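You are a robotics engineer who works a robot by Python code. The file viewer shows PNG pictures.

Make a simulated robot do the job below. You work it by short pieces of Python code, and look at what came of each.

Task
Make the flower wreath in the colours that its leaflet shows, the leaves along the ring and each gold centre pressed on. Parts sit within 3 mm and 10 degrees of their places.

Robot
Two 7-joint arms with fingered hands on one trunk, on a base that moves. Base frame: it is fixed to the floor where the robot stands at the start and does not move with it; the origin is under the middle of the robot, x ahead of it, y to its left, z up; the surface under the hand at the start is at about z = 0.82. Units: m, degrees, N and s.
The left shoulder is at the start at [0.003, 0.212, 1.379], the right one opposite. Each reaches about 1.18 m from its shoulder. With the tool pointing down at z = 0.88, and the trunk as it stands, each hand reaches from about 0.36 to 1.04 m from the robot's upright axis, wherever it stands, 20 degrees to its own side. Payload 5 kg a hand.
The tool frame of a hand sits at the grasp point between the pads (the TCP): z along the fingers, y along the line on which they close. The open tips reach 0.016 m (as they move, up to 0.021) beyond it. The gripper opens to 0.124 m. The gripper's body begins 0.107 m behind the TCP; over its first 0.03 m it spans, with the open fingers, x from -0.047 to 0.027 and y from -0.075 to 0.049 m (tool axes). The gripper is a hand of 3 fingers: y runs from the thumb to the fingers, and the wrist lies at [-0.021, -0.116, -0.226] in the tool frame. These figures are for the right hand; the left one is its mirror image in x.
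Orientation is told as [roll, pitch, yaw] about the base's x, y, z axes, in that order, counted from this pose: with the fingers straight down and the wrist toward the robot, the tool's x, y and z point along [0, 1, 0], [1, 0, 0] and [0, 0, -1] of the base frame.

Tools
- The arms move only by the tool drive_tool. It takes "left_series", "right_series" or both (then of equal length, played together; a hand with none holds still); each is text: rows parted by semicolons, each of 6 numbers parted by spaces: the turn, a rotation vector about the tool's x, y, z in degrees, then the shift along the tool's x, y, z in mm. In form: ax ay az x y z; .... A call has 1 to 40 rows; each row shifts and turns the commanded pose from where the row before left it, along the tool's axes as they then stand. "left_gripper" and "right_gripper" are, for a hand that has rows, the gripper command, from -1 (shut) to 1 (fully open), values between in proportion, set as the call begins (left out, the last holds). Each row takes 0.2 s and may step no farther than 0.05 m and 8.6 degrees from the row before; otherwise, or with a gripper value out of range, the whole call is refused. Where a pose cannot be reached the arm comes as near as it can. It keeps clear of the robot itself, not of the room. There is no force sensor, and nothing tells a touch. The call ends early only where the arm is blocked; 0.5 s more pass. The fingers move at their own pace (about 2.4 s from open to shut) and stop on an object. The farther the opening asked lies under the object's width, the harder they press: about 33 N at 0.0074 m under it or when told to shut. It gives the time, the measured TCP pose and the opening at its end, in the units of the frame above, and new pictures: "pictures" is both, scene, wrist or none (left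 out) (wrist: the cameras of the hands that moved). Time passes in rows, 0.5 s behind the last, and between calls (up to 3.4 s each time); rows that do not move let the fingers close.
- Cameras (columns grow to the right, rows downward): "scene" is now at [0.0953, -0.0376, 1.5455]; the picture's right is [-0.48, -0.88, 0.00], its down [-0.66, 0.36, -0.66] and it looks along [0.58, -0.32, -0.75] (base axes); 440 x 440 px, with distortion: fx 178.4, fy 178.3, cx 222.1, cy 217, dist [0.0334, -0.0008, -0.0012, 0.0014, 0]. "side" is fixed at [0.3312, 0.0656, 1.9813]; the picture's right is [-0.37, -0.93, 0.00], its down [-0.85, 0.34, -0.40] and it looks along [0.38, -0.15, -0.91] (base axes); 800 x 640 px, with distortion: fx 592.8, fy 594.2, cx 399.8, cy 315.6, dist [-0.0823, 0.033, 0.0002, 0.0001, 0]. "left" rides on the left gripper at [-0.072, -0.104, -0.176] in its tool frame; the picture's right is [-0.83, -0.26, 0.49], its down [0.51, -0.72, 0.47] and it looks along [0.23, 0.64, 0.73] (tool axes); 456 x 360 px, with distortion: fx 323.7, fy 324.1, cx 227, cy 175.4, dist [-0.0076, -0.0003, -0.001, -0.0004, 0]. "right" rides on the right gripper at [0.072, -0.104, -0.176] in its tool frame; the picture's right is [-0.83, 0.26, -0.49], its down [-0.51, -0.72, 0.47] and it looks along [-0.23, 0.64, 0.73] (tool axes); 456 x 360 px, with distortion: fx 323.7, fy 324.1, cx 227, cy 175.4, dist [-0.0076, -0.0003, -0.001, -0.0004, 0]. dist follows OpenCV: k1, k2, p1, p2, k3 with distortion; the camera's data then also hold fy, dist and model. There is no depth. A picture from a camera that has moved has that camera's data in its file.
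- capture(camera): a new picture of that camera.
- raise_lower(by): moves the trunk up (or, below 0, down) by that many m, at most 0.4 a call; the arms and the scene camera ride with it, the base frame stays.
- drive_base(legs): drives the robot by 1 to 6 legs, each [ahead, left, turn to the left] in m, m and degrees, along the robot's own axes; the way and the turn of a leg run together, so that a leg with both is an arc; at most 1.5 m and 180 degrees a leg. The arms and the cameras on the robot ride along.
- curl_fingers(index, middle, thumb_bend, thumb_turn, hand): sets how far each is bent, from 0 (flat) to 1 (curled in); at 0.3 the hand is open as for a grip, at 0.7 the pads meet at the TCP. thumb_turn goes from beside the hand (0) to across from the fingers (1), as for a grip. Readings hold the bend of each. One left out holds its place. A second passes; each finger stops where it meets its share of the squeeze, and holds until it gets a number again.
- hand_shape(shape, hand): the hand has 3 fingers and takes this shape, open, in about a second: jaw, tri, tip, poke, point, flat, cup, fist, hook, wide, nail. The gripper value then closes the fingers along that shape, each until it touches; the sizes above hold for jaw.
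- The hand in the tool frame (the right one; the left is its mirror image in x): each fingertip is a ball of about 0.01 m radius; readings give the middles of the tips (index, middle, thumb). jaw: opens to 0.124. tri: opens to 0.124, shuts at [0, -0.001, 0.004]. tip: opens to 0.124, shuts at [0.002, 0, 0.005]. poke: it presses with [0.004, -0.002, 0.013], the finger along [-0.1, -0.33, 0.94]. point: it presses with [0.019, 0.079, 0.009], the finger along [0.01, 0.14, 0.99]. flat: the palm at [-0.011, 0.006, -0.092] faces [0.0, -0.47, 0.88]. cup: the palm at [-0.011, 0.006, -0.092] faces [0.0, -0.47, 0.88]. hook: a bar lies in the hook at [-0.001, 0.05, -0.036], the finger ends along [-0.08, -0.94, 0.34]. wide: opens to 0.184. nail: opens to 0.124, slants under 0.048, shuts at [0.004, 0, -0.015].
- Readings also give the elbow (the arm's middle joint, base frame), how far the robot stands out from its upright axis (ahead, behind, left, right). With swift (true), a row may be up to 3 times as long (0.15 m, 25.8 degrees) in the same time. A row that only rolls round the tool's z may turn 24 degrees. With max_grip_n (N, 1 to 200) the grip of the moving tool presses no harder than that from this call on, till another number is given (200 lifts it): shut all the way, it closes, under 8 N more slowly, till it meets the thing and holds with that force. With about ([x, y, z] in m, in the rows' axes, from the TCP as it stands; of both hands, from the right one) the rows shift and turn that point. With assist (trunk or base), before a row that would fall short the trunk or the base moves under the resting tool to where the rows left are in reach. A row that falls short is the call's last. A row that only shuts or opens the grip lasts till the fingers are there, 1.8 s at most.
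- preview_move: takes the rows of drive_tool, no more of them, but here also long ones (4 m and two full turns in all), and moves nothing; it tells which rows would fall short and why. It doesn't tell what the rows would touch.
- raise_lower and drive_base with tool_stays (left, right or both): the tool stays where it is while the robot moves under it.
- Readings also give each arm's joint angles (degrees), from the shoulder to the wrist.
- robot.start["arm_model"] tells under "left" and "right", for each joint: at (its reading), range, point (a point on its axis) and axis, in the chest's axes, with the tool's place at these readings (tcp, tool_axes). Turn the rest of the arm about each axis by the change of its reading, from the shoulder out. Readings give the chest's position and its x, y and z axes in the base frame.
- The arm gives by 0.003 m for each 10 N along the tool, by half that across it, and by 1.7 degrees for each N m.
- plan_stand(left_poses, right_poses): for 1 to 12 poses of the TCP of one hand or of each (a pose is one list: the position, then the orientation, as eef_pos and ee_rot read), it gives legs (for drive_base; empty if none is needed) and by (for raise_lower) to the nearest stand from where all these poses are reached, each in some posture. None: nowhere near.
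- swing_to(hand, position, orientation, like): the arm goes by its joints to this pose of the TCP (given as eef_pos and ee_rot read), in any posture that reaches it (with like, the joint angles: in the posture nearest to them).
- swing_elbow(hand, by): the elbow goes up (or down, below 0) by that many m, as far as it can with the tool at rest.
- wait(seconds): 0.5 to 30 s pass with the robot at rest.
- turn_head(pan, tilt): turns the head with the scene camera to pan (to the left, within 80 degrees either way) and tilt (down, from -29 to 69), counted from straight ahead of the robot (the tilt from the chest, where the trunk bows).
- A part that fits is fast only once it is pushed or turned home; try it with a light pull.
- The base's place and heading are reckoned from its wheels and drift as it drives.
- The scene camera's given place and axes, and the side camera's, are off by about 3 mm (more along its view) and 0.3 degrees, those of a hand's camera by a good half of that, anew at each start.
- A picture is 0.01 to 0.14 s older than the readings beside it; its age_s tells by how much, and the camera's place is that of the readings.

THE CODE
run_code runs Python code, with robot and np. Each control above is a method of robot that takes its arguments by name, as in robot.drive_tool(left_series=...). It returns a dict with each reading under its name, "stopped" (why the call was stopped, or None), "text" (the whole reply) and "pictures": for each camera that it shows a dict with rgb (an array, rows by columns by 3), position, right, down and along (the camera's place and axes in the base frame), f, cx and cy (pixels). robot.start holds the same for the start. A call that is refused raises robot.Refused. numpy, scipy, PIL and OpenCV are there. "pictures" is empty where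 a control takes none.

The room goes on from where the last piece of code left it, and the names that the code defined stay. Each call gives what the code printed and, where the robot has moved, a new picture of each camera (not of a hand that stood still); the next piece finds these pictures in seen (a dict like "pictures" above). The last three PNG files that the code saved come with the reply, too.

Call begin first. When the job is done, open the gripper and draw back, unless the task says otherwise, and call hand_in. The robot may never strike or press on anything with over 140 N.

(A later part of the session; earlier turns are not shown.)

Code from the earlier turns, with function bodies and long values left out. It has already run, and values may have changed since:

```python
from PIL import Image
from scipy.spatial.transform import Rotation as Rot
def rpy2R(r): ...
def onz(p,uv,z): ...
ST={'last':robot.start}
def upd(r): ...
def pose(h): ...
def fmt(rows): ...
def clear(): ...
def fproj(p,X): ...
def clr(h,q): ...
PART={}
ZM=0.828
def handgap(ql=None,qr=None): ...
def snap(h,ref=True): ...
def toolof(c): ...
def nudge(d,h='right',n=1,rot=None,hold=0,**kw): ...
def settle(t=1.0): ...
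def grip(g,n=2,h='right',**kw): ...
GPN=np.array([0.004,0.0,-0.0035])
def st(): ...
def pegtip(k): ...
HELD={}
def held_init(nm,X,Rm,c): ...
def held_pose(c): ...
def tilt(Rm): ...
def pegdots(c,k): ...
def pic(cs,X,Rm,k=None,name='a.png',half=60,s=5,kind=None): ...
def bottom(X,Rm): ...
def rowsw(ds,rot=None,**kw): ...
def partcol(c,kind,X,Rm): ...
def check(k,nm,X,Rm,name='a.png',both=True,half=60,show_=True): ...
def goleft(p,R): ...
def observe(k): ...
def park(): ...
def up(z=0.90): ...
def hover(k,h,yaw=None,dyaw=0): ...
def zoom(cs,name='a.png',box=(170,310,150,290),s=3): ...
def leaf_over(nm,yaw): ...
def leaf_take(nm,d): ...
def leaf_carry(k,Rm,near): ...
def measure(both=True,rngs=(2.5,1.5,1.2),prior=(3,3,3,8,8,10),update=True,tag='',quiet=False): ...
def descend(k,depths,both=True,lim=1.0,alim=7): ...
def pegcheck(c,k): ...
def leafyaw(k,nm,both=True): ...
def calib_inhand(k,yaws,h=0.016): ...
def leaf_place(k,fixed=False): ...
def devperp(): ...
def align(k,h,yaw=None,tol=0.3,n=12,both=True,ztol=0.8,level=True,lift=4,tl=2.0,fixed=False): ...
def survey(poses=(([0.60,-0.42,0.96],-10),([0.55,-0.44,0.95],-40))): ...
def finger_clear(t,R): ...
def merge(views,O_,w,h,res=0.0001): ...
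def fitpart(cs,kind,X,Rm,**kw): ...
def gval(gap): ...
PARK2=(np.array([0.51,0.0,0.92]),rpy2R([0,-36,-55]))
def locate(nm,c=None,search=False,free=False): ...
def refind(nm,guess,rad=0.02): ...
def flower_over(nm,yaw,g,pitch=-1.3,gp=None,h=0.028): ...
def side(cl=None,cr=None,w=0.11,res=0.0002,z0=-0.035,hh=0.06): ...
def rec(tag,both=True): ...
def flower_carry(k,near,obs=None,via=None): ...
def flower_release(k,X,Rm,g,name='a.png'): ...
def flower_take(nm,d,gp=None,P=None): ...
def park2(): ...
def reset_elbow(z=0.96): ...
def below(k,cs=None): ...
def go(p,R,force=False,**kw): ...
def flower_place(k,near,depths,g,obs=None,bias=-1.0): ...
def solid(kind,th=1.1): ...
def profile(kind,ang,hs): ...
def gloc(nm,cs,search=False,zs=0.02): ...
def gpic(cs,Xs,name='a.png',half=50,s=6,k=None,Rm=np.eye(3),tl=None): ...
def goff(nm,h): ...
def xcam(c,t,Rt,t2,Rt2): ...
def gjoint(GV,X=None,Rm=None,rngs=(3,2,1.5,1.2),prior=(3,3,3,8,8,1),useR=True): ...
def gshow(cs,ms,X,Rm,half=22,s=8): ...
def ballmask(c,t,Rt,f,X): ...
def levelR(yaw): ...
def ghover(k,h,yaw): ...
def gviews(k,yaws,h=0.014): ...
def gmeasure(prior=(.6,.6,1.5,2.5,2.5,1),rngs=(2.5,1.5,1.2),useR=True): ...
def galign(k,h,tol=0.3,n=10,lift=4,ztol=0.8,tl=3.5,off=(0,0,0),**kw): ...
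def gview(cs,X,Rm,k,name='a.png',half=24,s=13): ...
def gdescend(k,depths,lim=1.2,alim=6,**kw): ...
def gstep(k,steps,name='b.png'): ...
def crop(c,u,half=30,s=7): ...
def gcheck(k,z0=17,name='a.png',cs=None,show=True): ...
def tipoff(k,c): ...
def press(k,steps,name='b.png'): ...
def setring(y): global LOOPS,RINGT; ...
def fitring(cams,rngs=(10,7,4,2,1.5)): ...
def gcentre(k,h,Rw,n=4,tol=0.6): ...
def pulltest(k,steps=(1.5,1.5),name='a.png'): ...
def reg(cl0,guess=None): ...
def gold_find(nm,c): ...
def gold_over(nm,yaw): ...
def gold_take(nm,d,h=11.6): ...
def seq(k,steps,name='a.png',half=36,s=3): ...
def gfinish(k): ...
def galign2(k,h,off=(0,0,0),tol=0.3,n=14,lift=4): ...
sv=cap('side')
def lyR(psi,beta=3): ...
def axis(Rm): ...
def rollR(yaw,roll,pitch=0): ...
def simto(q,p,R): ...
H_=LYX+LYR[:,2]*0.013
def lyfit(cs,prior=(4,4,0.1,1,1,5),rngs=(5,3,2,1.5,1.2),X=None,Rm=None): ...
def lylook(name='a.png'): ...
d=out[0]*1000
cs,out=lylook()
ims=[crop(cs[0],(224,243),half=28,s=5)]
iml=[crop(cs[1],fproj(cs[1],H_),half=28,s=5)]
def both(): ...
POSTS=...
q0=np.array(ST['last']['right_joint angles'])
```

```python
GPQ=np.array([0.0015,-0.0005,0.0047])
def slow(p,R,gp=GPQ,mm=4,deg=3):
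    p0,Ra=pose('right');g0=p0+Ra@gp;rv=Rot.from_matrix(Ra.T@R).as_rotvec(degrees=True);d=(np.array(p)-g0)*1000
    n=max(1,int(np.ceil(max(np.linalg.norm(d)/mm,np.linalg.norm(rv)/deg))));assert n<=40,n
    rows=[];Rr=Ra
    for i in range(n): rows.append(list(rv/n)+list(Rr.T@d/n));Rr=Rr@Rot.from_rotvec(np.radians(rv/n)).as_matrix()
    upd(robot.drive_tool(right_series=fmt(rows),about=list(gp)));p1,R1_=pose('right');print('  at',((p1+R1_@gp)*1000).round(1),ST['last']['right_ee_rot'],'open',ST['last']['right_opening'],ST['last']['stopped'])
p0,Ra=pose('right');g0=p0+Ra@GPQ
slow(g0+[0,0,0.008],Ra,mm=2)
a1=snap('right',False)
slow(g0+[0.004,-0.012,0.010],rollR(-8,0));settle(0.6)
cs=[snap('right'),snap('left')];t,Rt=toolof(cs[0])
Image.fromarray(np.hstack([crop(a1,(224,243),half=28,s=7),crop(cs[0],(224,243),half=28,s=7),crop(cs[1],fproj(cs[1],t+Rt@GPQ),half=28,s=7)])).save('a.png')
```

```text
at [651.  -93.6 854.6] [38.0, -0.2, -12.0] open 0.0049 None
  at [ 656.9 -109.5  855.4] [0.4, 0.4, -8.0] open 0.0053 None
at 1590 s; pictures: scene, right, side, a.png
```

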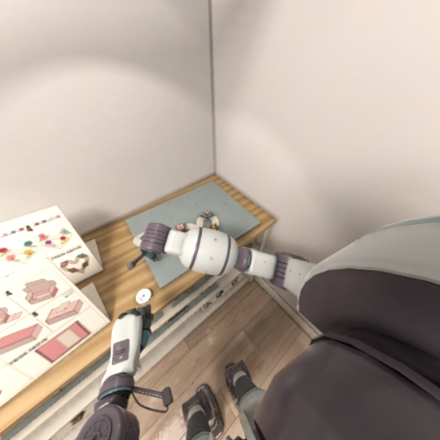

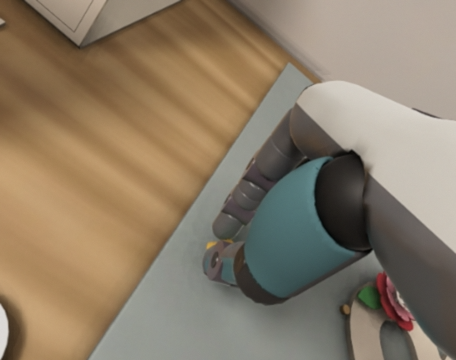

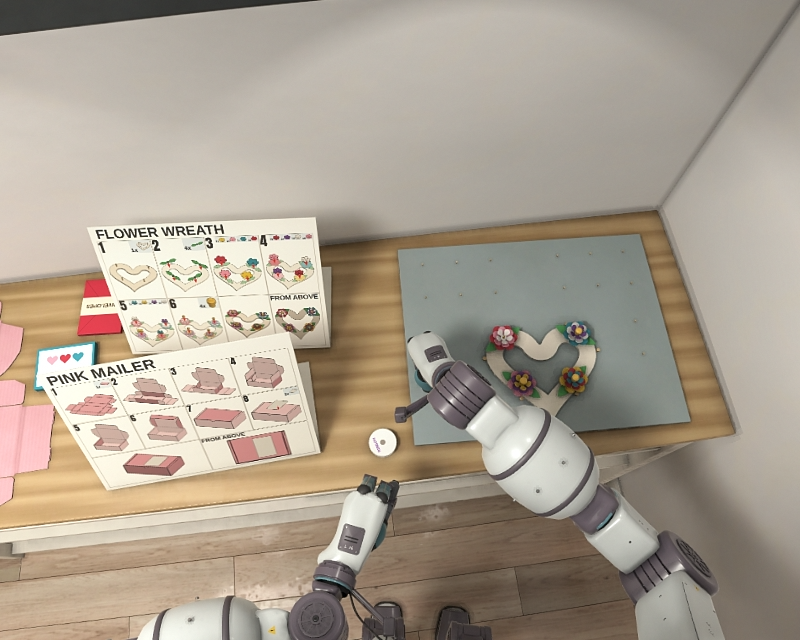

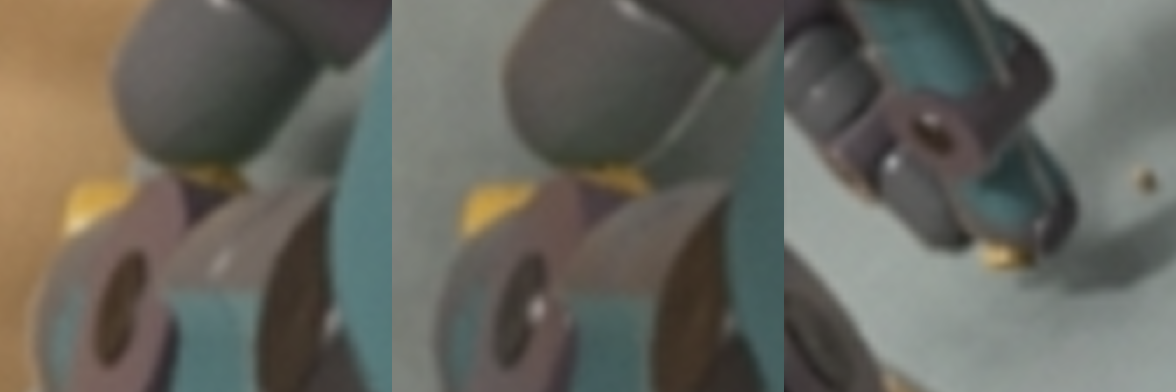

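```python
slow([0.70,-0.197,0.857],rollR(0,-10),mm=5)
print(handgap(),clear())
slow([0.70,-0.197,0.853],rollR(0,-44));settle(0.8);print(handgap(),clr('right',ST['last']['right_joint angles']))
cs=[snap('right'),snap('left')];t,Rt=toolof(cs[0]);print([c['n'] for c in cs],(t+Rt@GPQ)*1000)
Image.fromarray(np.hstack([crop(cs[0],(224,243),half=32,s=8),crop(cs[1],fproj(cs[1],t+Rt@GPQ-[0,0,0.01]),half=32,s=8)])).save('a.png')
```

```text
at [ 698.1 -196.5  857.9] [-10.0, -0.1, -0.1] open 0.0045 None
0.145 elbow v -0.308 z 1.009, wrist v -0.028
  at [ 701.3 -195.7  853.8] [-43.9, -0.1, 0.1] open 0.0056 None
0.058 {'leaflet': np.float64(0.078), 'elbow': array([ 0.24, -0.33,  1.01]), 'ev': np.float64(-0.261), 'eu': np.float64(0.314), 'wrist': array([ 0.584, -0.053,  1.035])}
[0, 100] [ 702.1538 -196.1459  852.8584]
at 1598 s; pictures: scene, right, side, a.png
```

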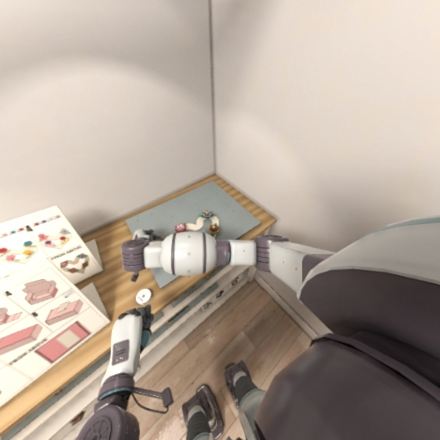

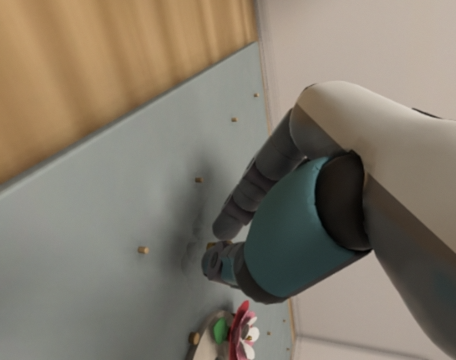

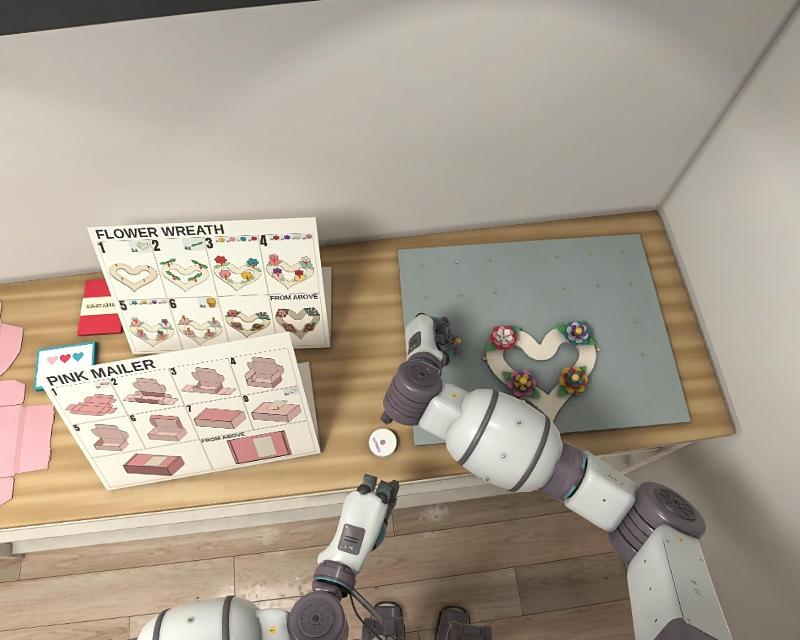

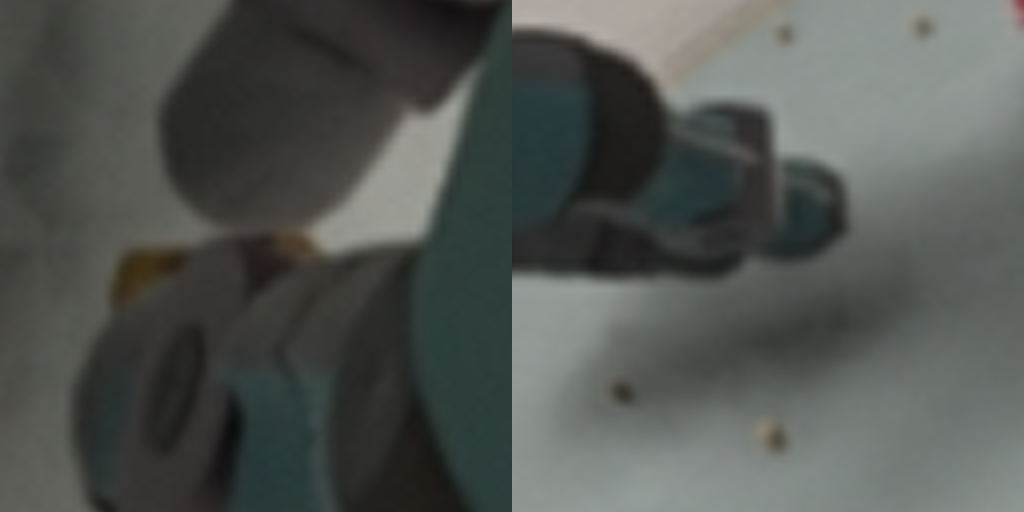

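```python
ims=[]
for s in (7,1.5,1.5,1.2):
    nudge([0,0,-s],n=max(1,int(s/1.5)));settle(0.7);r=ST['last'];c=snap('right');t,Rt=toolof(c)
    print(s,((t+Rt@GPQ)*1000).round(1),r['right_opening'],(np.array(r['right_fingertips'])[[0,2]]*1000).round(1).tolist(),c['n'])
    ims.append(np.vstack([np.clip(crop(c,(216,246),half=22,s=7)*1.8,0,255).astype(np.uint8),crop(snap('left',False),fproj(cs[1],[0.702,-0.2,0.84]),half=22,s=7)]))
Image.fromarray(np.hstack(ims)).save('a.png')
```

```text
7 [ 699.5 -195.7  845.7] 0.0056 [[3.3, 11.8, 4.8], [0.6, -13.8, 4.2]] 0
1.5 [ 700.2 -195.2  844.9] 0.0056 [[3.3, 11.8, 4.8], [0.6, -13.8, 4.2]] 0
1.5 [ 700.8 -195.6  843.4] 0.0056 [[3.3, 11.8, 4.8], [0.6, -13.8, 4.2]] 0
1.2 [ 701.4 -195.6  842.1] 0.0053 [[3.3, 11.8, 4.8], [1.3, -13.5, 3.2]] 0
at 1604 s; pictures: scene, right, side, a.png
```

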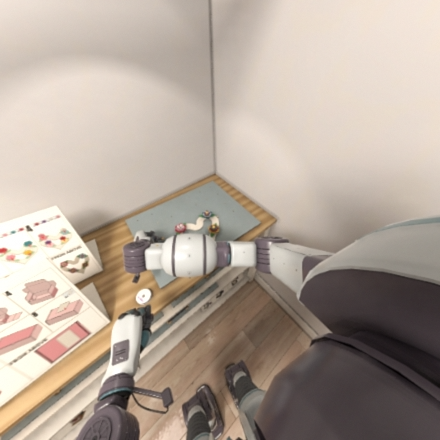

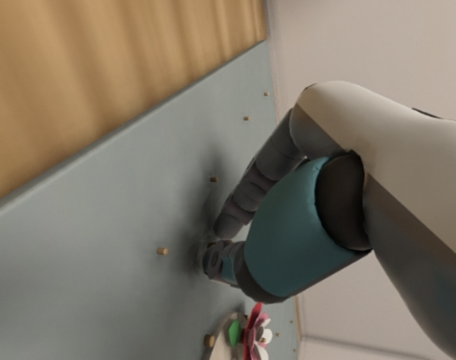

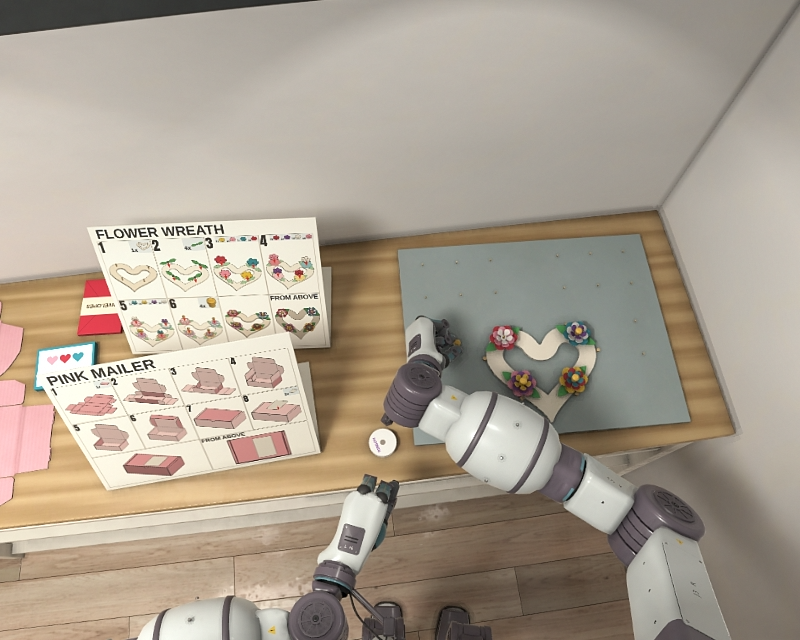

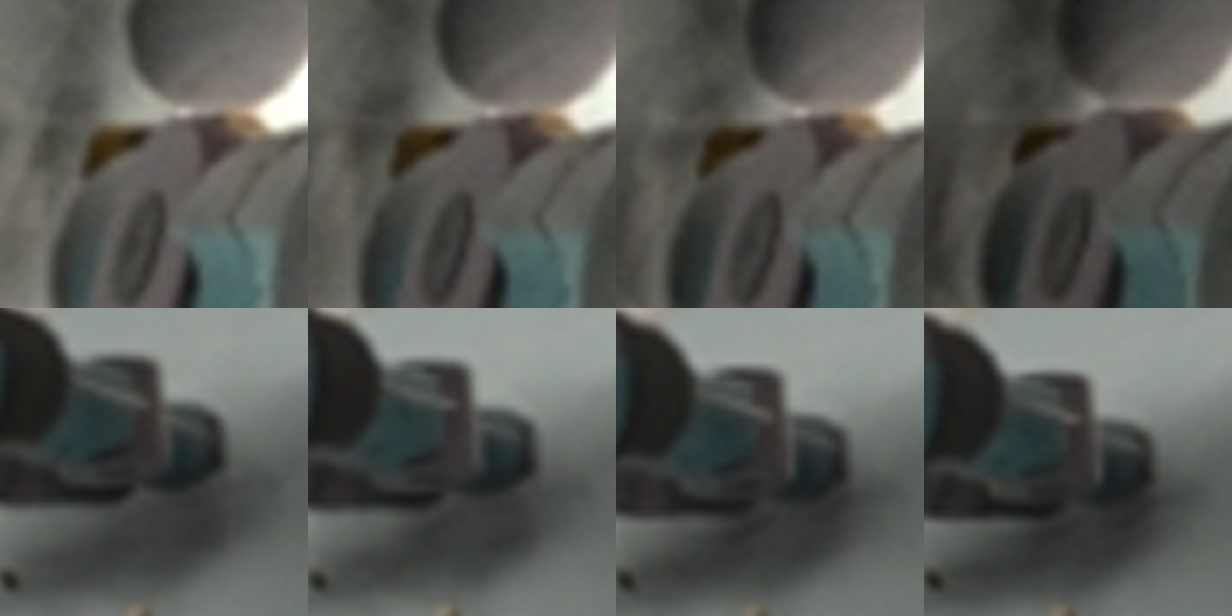

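```python
ims=[]
def br(c): return np.clip(crop(c,(218,244),half=28,s=7)*1.6,0,255).astype(np.uint8)
for g in (-0.82,-0.7,-0.55):
    grip(g,2);settle(0.5);st();ims.append(br(snap('right',False)))
Image.fromarray(np.hstack(ims)).save('a.png')
```

```text
pos [0.7005, -0.1944, 0.8462] [-43.9, 0.0, 0.1] open 10.3 idx [ 2.8 15.1  5.3] thb [  0.3 -16.4   4.2]
  pos [0.7005, -0.1944, 0.8462] [-43.9, 0.0, 0.1] open 16.6 idx [ 2.3 18.5  4.3] thb [ -0.4 -19.9   3.7]
  pos [0.7005, -0.1944, 0.8462] [-43.9, 0.0, 0.1] open 26.3 idx [ 2.1 23.8  4.2] thb [  0.6 -25.    3.7]
at 1609 s; pictures: scene, right, side, a.png
```

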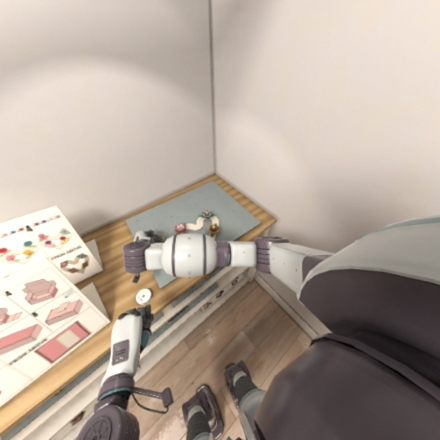

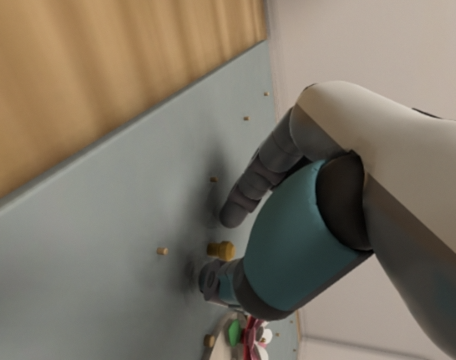

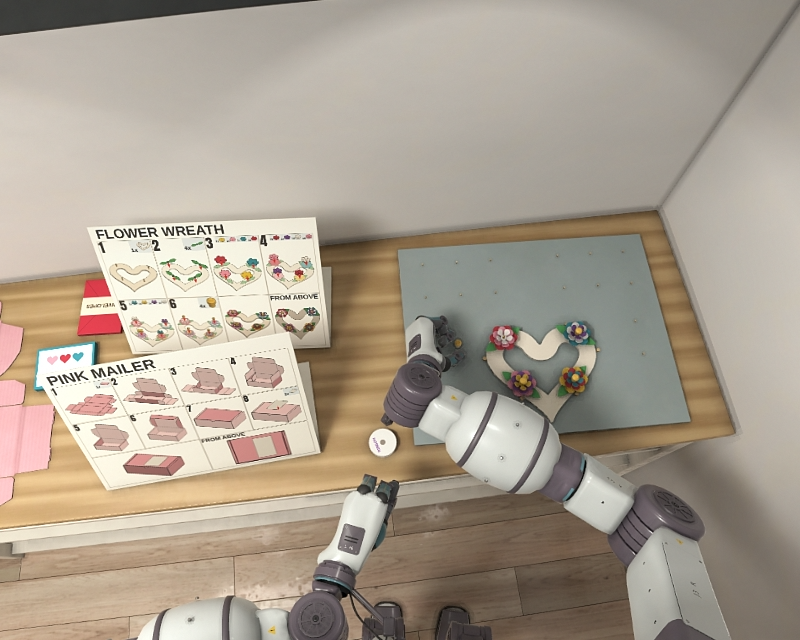

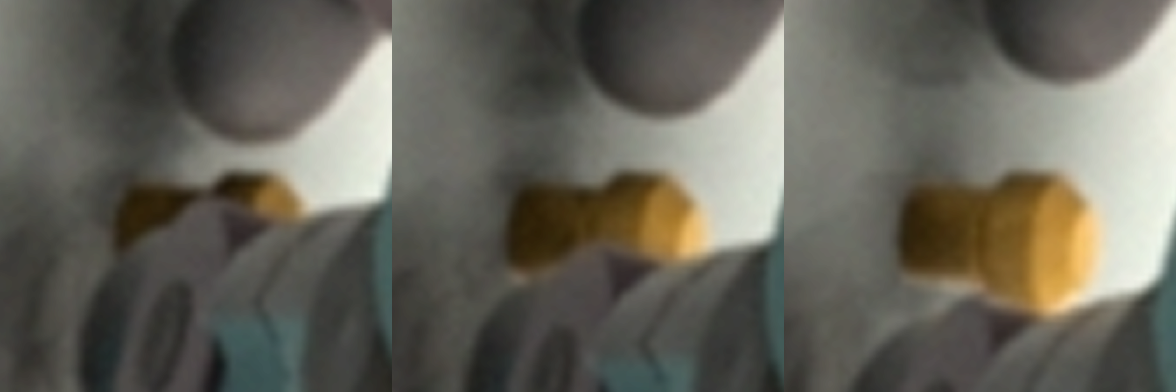

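```python
nudge([0,0,45],n=9);settle(0.5)
p0,Ra=pose('right');slow([0.70,-0.215,0.91],rollR(-8,0),mm=8,deg=6)
upd(robot.hand_shape(shape='nail',hand='right'));grip(-0.62,8,max_grip_n=4);settle(0.8);st()
reset=ST['last']['right_elbow'];print(reset)
PART['g4']=np.array([0.701,-0.204,ZM])
Rw=rpy2R([0,-3,-8])
go(PART['g4']-Rw@GPN+[0,0,0.07],Rw);settle(1.0)
gold_find('g4',snap('right'))
go(PART['g4']-Rw@GPN+[0,0,0.030],Rw);settle(1.0);st()
c,X,d=goff('g4',28);PART['g4']=X
cs=[c,snap('left')];Xl,_,inf=gloc('g4',cs[1:]);gpic(cs,[X,Xl],half=50,s=6);print(Xl,inf)
```

```text
at [ 699.4 -215.1  908.3] [-0.2, 0.3, -8.3] open 0.0263 None
  pos [0.6997, -0.2168, 0.9131] [-0.2, 0.3, -8.3] open 24.5 idx [  4.8  23.  -15.2] thb [  2.5 -23.  -15.1]
[0.1838, -0.3621, 1.0046]
  blob [187.8 266.1] 246 expected [188.4 265. ]
   g4 [ 699.8314 -203.6536  828.0001] [38] 0.12 ring 19
  pos [0.6975, -0.2062, 0.8548] [0.1, -3.5, -8.2] open 24.5 idx [  4.8  23.  -15.2] thb [  2.5 -23.  -15.1]
  to go [ 1.89 -1.33 -1.41] [34] 0.08 ring 17
[ 0.6984 -0.2026  0.828 ] {'n': [45], 'med': 0.16, 'sd': array([0.27, 0.22, 0.02, 0.02, 0.02, 1.  ])}
at 1623 s; pictures: scene, right, side, a.png
```

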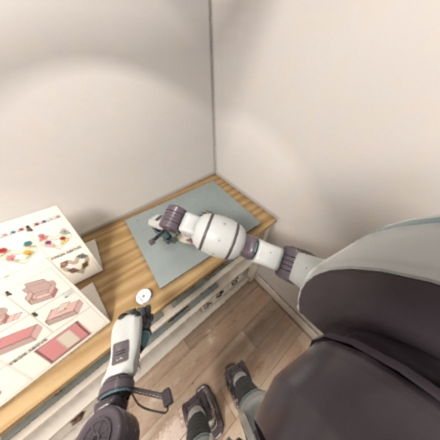

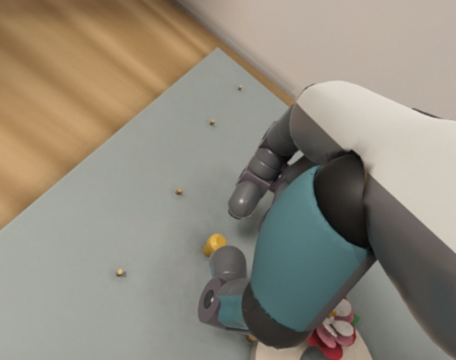

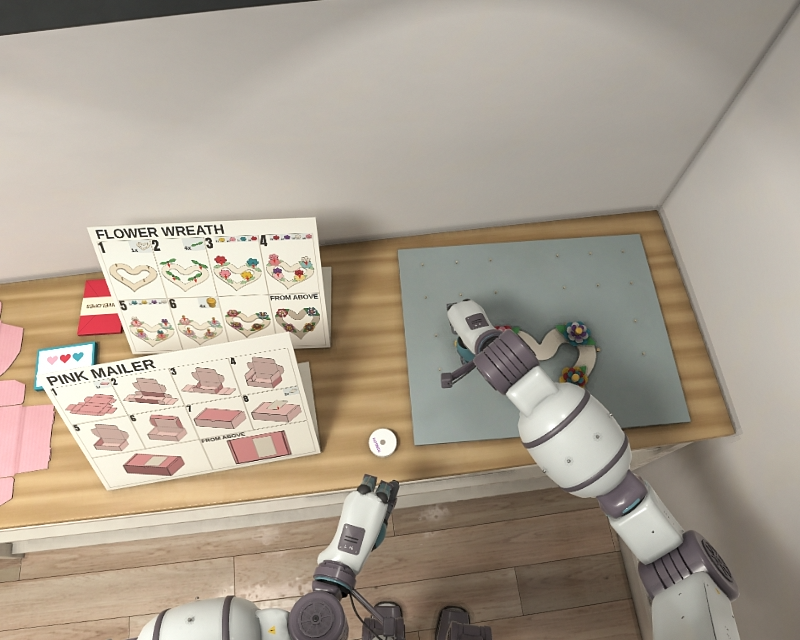

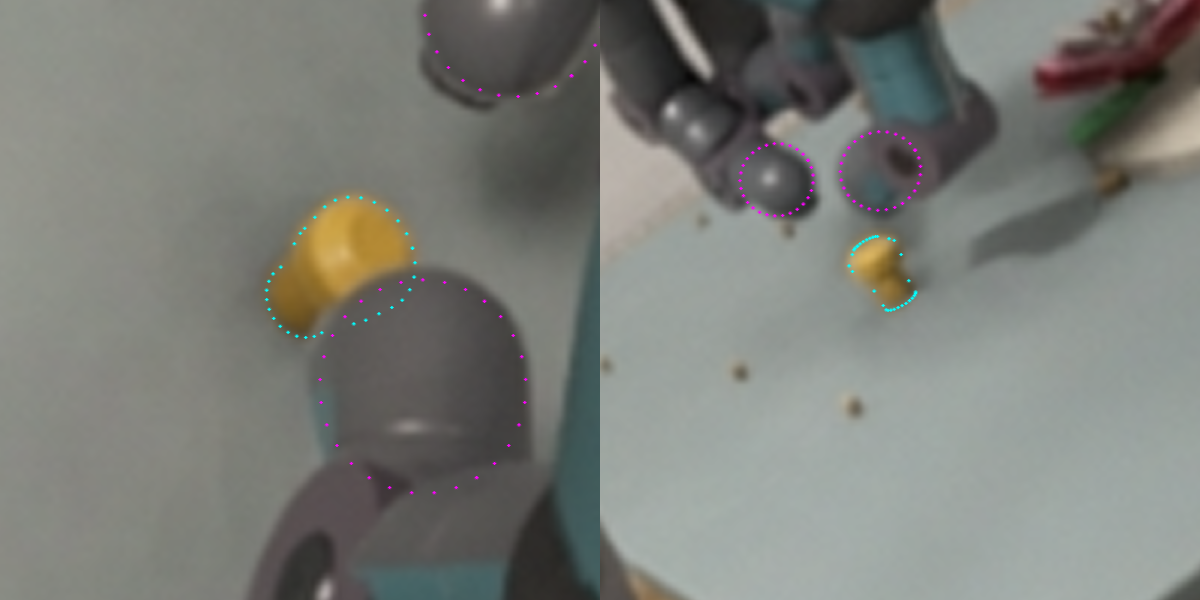

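```python
GPB2=np.array([0.004,0.0003,-0.015])
def goff2(h):
    c=snap('right');X,_,inf=gloc('g4',[c]);t,Rt=toolof(c);d=(X+[0,0,h/1000]-t-Rt@GPB2)*1000
    print('  to go',d.round(2),inf['n'],inf['med'],'ring',c['n']);return c,X,d
c,X,d=goff2(23);nudge(d,n=4);settle(0.8)
for i in range(5):
    c1,X,d=goff2(17.5)
    if np.hypot(*d[:2])<0.7 and abs(d[2])<0.9: break
    if i<4: nudge([d[0]*.7,d[1]*.7,d[2]*(1 if abs(d[2])>2.5 else 0.6)],n=2);settle(0.8)
st();cs=[c1,snap('left')];gpic(cs,[X,Xl],half=40,s=8)
```

```text
to go [  2.34  -1.39 -17.92] [31] 0.1 ring 17
  to go [-1.44 -1.29 -6.06] [32] 0.22 ring 0
  to go [-0.36 -0.71  0.35] [38] 0.16 ring 16
  to go [ 0.72 -0.55 -0.01] [37] 0.22 ring 15
  to go [-0.33  0.78  0.5 ] [42] 0.17 ring 14
  to go [ 0.29 -0.17  0.6 ] [47] 0.22 ring 15
  pos [0.7004, -0.2084, 0.8297] [0.1, -3.5, -8.2] open 24.5 idx [  4.8  23.  -15.2] thb [  2.5 -23.  -15.1]
at 1631 s; pictures: scene, right, side, a.png
```

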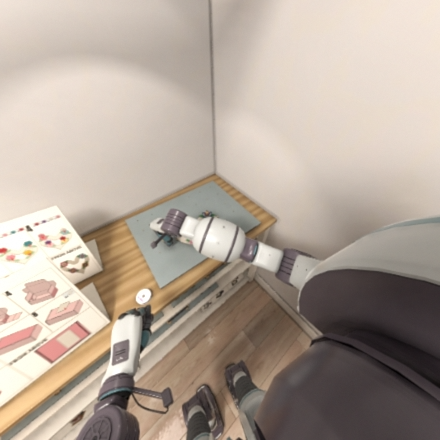

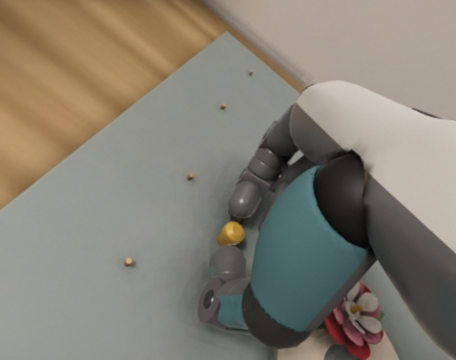

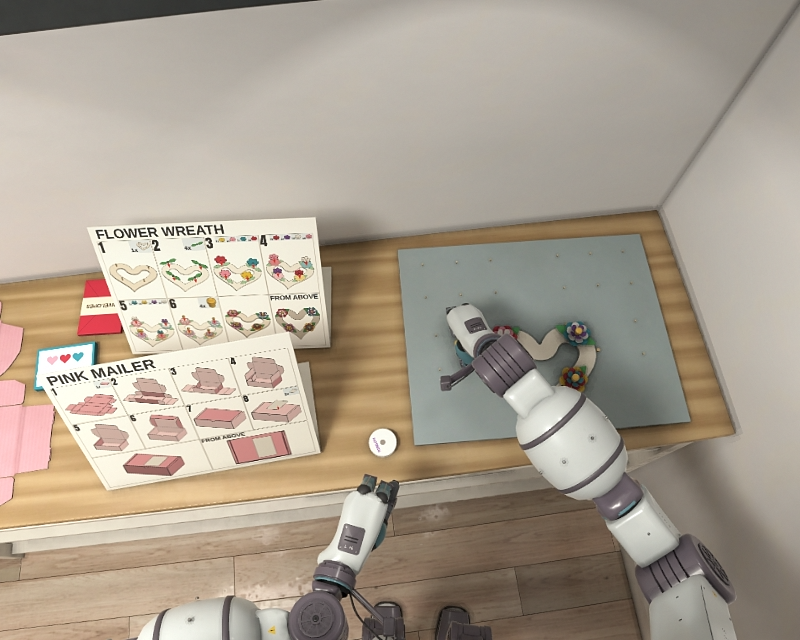

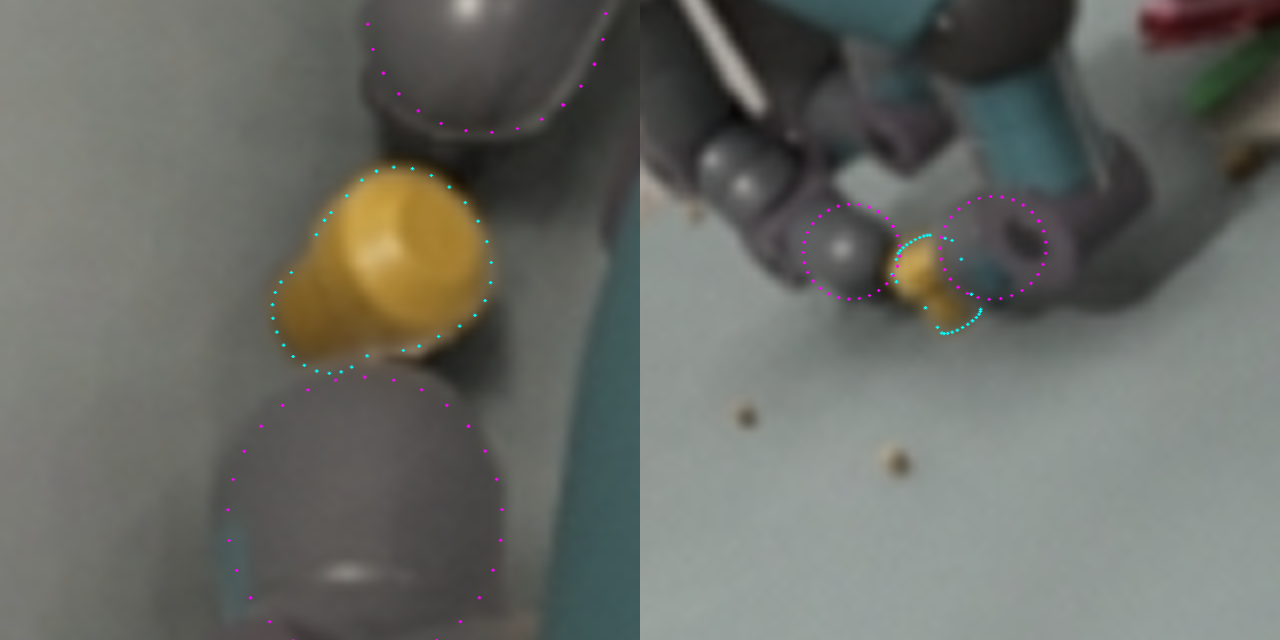

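```python
held_init('g4',X,np.eye(3),c1);print(HELD['p'])
ims=[crop(c1,(231,234),half=24,s=6)];iml=[crop(cs[1],fproj(cs[1],Xl+[0,0,0.01]),half=24,s=6)]
def both():
    ims.append(crop(snap('right',False),(231,234),half=24,s=6));iml.append(crop(snap('left',False),fproj(cs[1],Xl+[0,0,0.01]),half=24,s=6))
grip(-0.74,2,max_grip_n=4);st();grip(-0.94,3,max_grip_n=4);settle(1);st();both()
nudge([0,0,4],n=4);settle(0.8);st();both()
settle(8);st();both()
Image.fromarray(np.vstack([np.hstack(ims),np.hstack(iml)])).save('b.png')
```

```text
[ 0.0039 -0.0004  0.0019]
  pos [0.7004, -0.2084, 0.8297] [0.1, -3.5, -8.2] open 16.5 idx [  5.3  17.6 -13.4] thb [  2.7 -18.7 -16.8]
  pos [0.7004, -0.2084, 0.8297] [0.1, -3.5, -8.2] open 9.3 idx [  6.1  14.8 -14. ] thb [  2.7 -16.2 -17.3]
  pos [0.6996, -0.2094, 0.8348] [0.1, -3.5, -8.2] open 9.2 idx [  6.1  14.8 -14. ] thb [  2.7 -16.2 -17.3]
  pos [0.6996, -0.2094, 0.8348] [0.1, -3.5, -8.2] open 9.0 idx [  6.1  14.8 -14. ] thb [  2.3 -15.8 -17.5]
at 1645 s; pictures: scene, right, side, b.png
```

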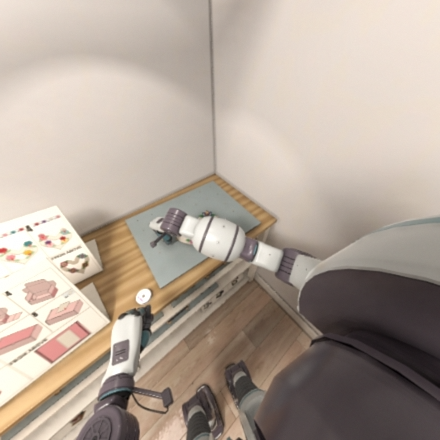

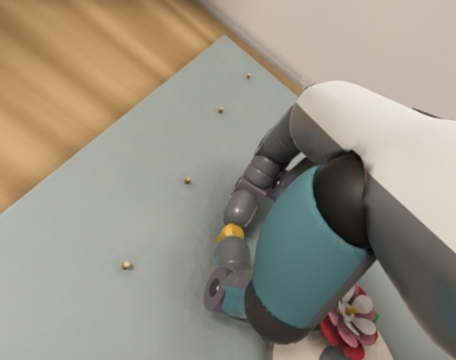

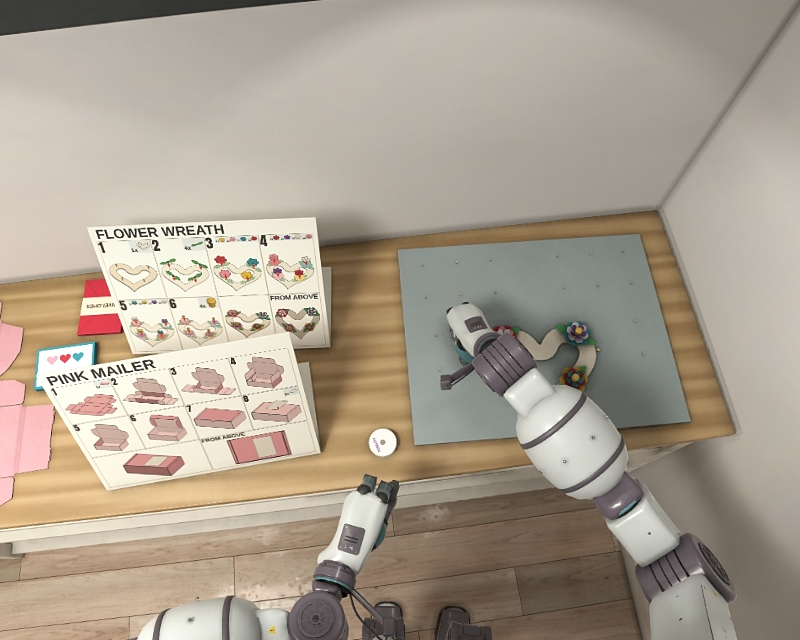

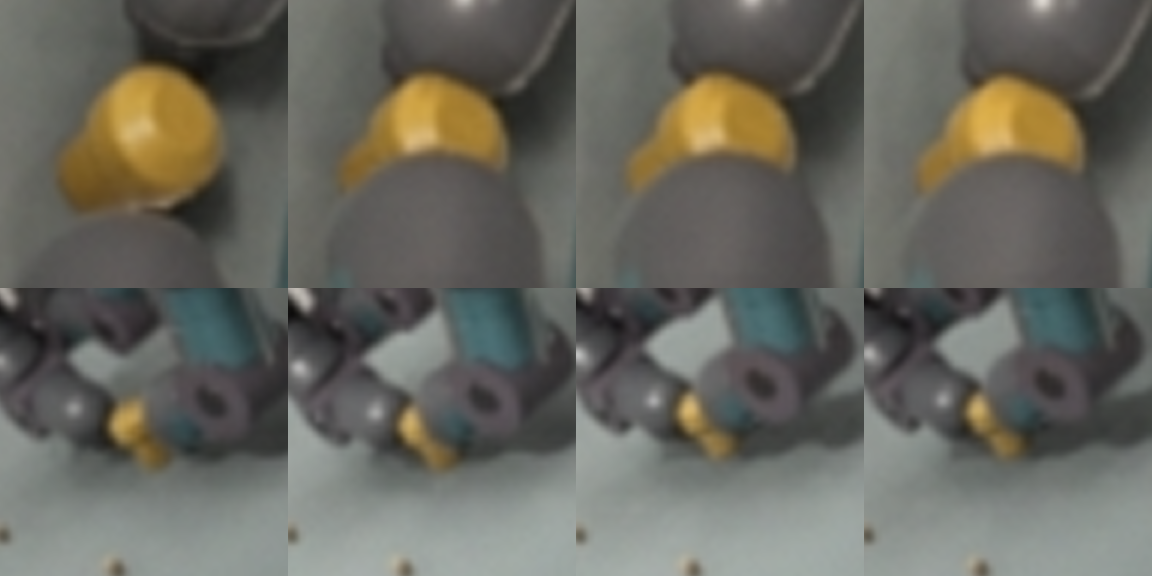

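```python
p0,Ra=pose('right');g0=p0+Ra@HELD['p']
slow([g0[0],g0[1],0.878],Ra,gp=HELD['p'],mm=4)
assert ST['last']['right_opening']>0.007
slow(pegtip('UL')+[0,0,0.02],Ra,gp=HELD['p'],mm=5)
assert ST['last']['right_opening']>0.007
goleft(*PARK2);observe('UL');st()
GV=gviews('UL',(-15,2,18),h=0.016)
cs,ms,X,Rm,inf,p,Rh=gjoint(GV);print(p*1000,tilt(Rm),inf)
_,_,X2,Rm2,inf,p2,Rh2=gjoint(GV,useR=False);print(p2*1000,tilt(Rm2),inf)
Image.fromarray(gshow(cs,ms,X,Rm)).save('a.png');st()
```

```text
at [ 700.5 -204.9  876.9] [0.1, -3.5, -8.2] open 0.0089 None
  at [ 675.  -296.3  878.5] [0.1, -3.5, -8.2] open 0.0089 None
  left [0.6788, -0.1525, 0.8844] leaflet 0.064 gap 0.08
  pos [0.6743, -0.2985, 0.8809] [0.1, -3.5, -8.3] open 8.9 idx [  6.1  14.8 -14. ] thb [  3.  -16.2 -16.6]
-15 [70, 68] 0.0089 0.064 elbow v -0.345 z 1.002, wrist v -0.143
2 [78, 68] 0.0089 0.075 elbow v -0.376 z 1.032, wrist v -0.176
18 [64, 72] 0.0089 0.071 elbow v -0.396 z 1.054, wrist v -0.209
[ 4.3298 -1.0334  2.0864] [-4.6281 -0.7345] {'n': [20, 31, 22, 29, 16, 42], 'med': 0.15, 'sd': array([0.09, 0.05, 0.06, 0.31, 0.63, 1.  ])}
[ 4.9318 -1.6752  2.0356] [11.2029 -8.1379] {'n': [18, 34, 41], 'med': 0.19, 'sd': array([0.2 , 0.13, 0.09, 0.68, 0.81, 1.  ])}
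  pos [0.6737, -0.2968, 0.8755] [0.1, -3.6, 18.1] open 8.9 idx [  6.1  14.8 -14. ] thb [  3.  -16.2 -16.6]
at 1661 s; pictures: scene, right, left, side, a.png
```

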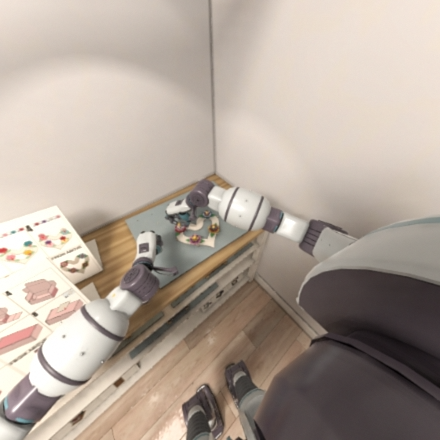

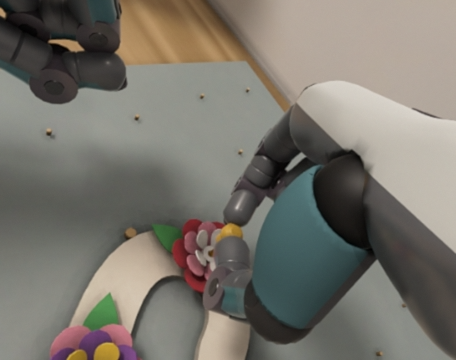

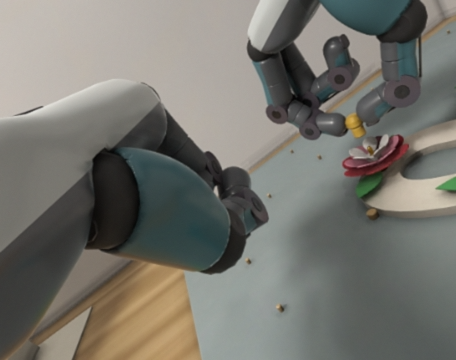

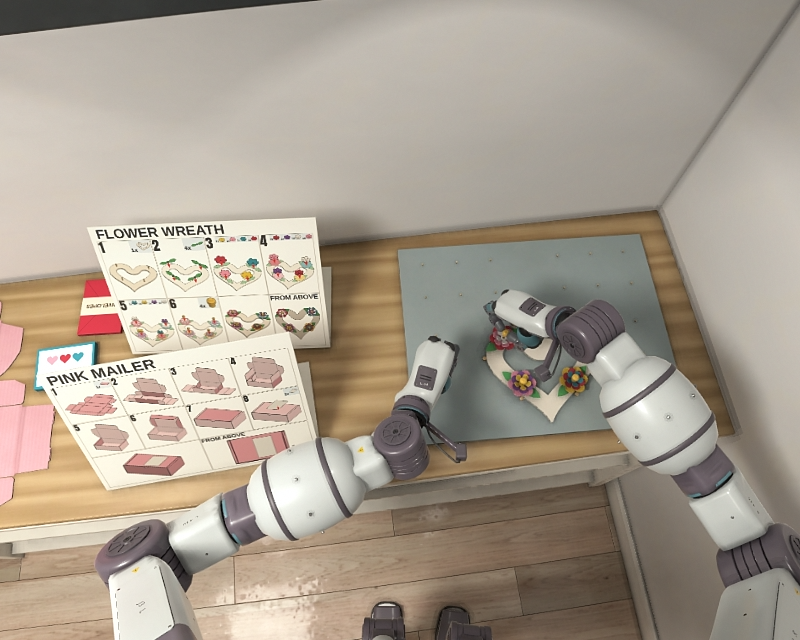

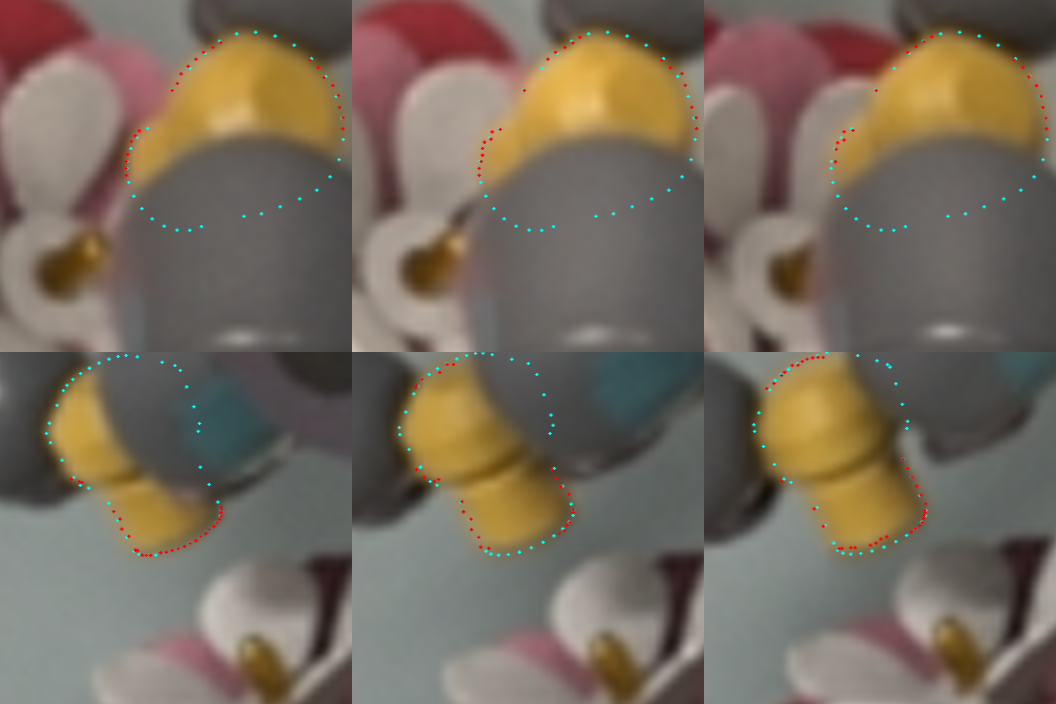

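```python
HELD['p']=p;HELD['R']=Rot.from_matrix([Rh,HELD['R']]).mean().as_matrix()
ghover('UL',0.007,8);settle()
ok,cs,X,Rm=galign('UL',0.0018,prior=(.4,.4,.8,1,1,1),ztol=1.0,n=12);print(ok,[c['n'] for c in cs]);gview(cs,X,Rm,'UL')
```

```text
err [-0.17 -2.13 -3.4 ] tilt [-0.4 -0. ] shift [ 0.19 -0.26  0.09] n [18, 27] med 0.15 open 8.9
   err [-0.08 -0.64 -0.31] tilt [-1.2 -0.7] shift [ 0.37 -0.28 -0.11] n [23, 26] med 0.23 open 8.9
   err [-0.45  0.09  0.11] tilt [-1.1 -0.8] shift [ 0.42 -0.2   0.06] n [20, 23] med 0.17 open 8.9
   err [-0.45  0.46 -0.09] tilt [-0.4 -0.2] shift [0.11 0.01 0.42] n [19, 29] med 0.22 open 8.9
   err [ 0.28 -0.09 -0.35] tilt [-0.6 -0. ] shift [ 0.1  -0.13  0.18] n [23, 33] med 0.26 open 8.9
True [74, 69]
at 1672 s; pictures: scene, right, side, a.png
```

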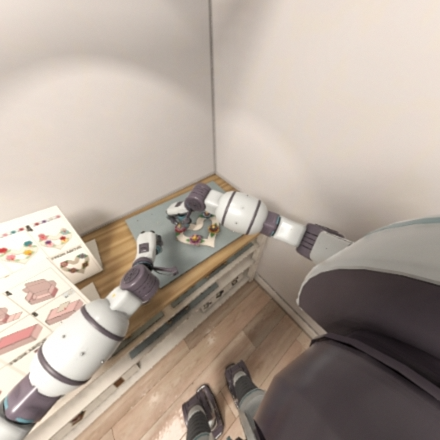

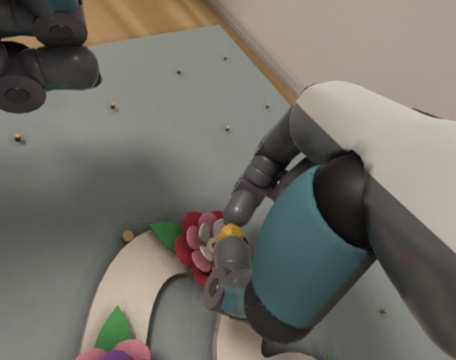

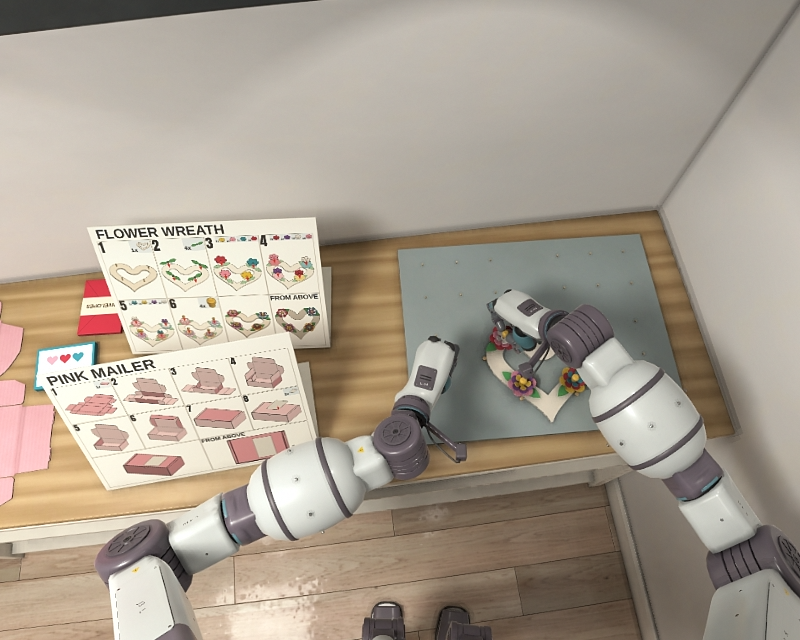

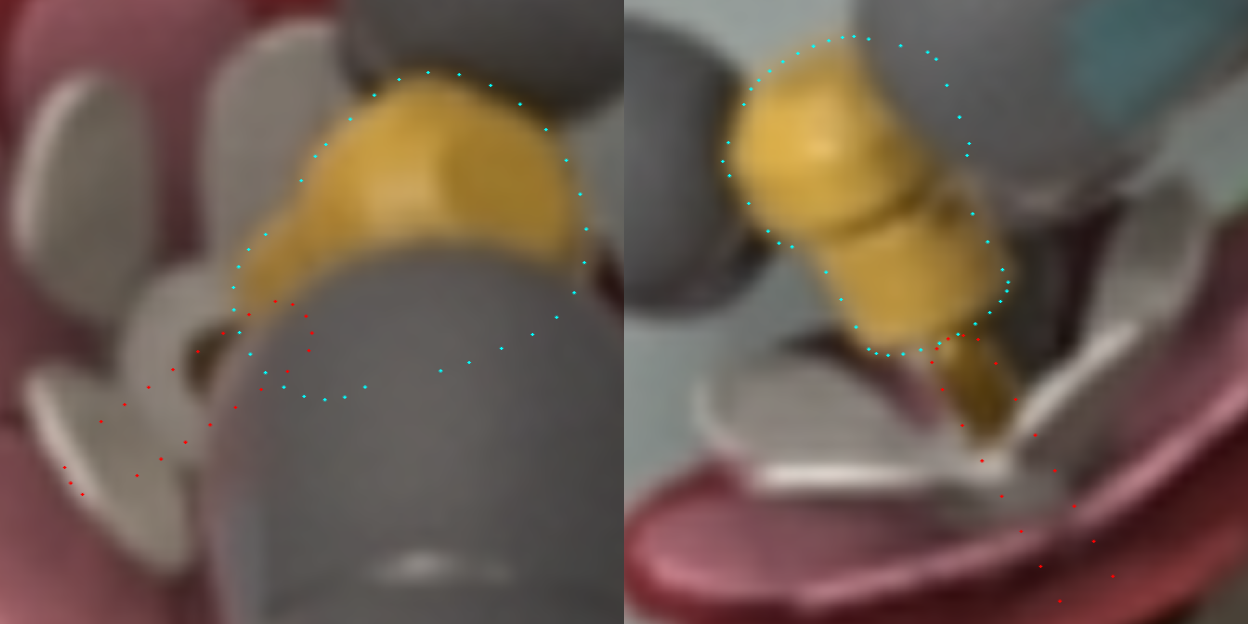

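```python
cl0=snap('left')
cs=gstep('UL',[2.5,1.5,1.5,1.3])
```

```text
step [0, 0, -2.5] by tool [-0.11 -0.1   0.05] tcp z 0.8602 open 0.0089 [[6.1, 14.8, -14.0], [3.0, -16.2, -16.6]]
  step [0, 0, -1.5] by tool [-0.06 -0.25 -1.19] tcp z 0.8589 open 0.0089 [[6.1, 14.8, -14.0], [3.0, -16.2, -16.6]]
  step [0, 0, -1.5] by tool [-0.12 -0.15 -3.07] tcp z 0.8566 open 0.0089 [[6.1, 14.8, -14.0], [3.0, -16.2, -16.6]]
  step [0, 0, -1.3] by tool [-0.07 -0.13 -4.26] tcp z 0.8558 open 0.0089 [[6.1, 14.8, -14.0], [3.0, -16.2, -16.6]]
at 1678 s; pictures: scene, right, side, b.png
```

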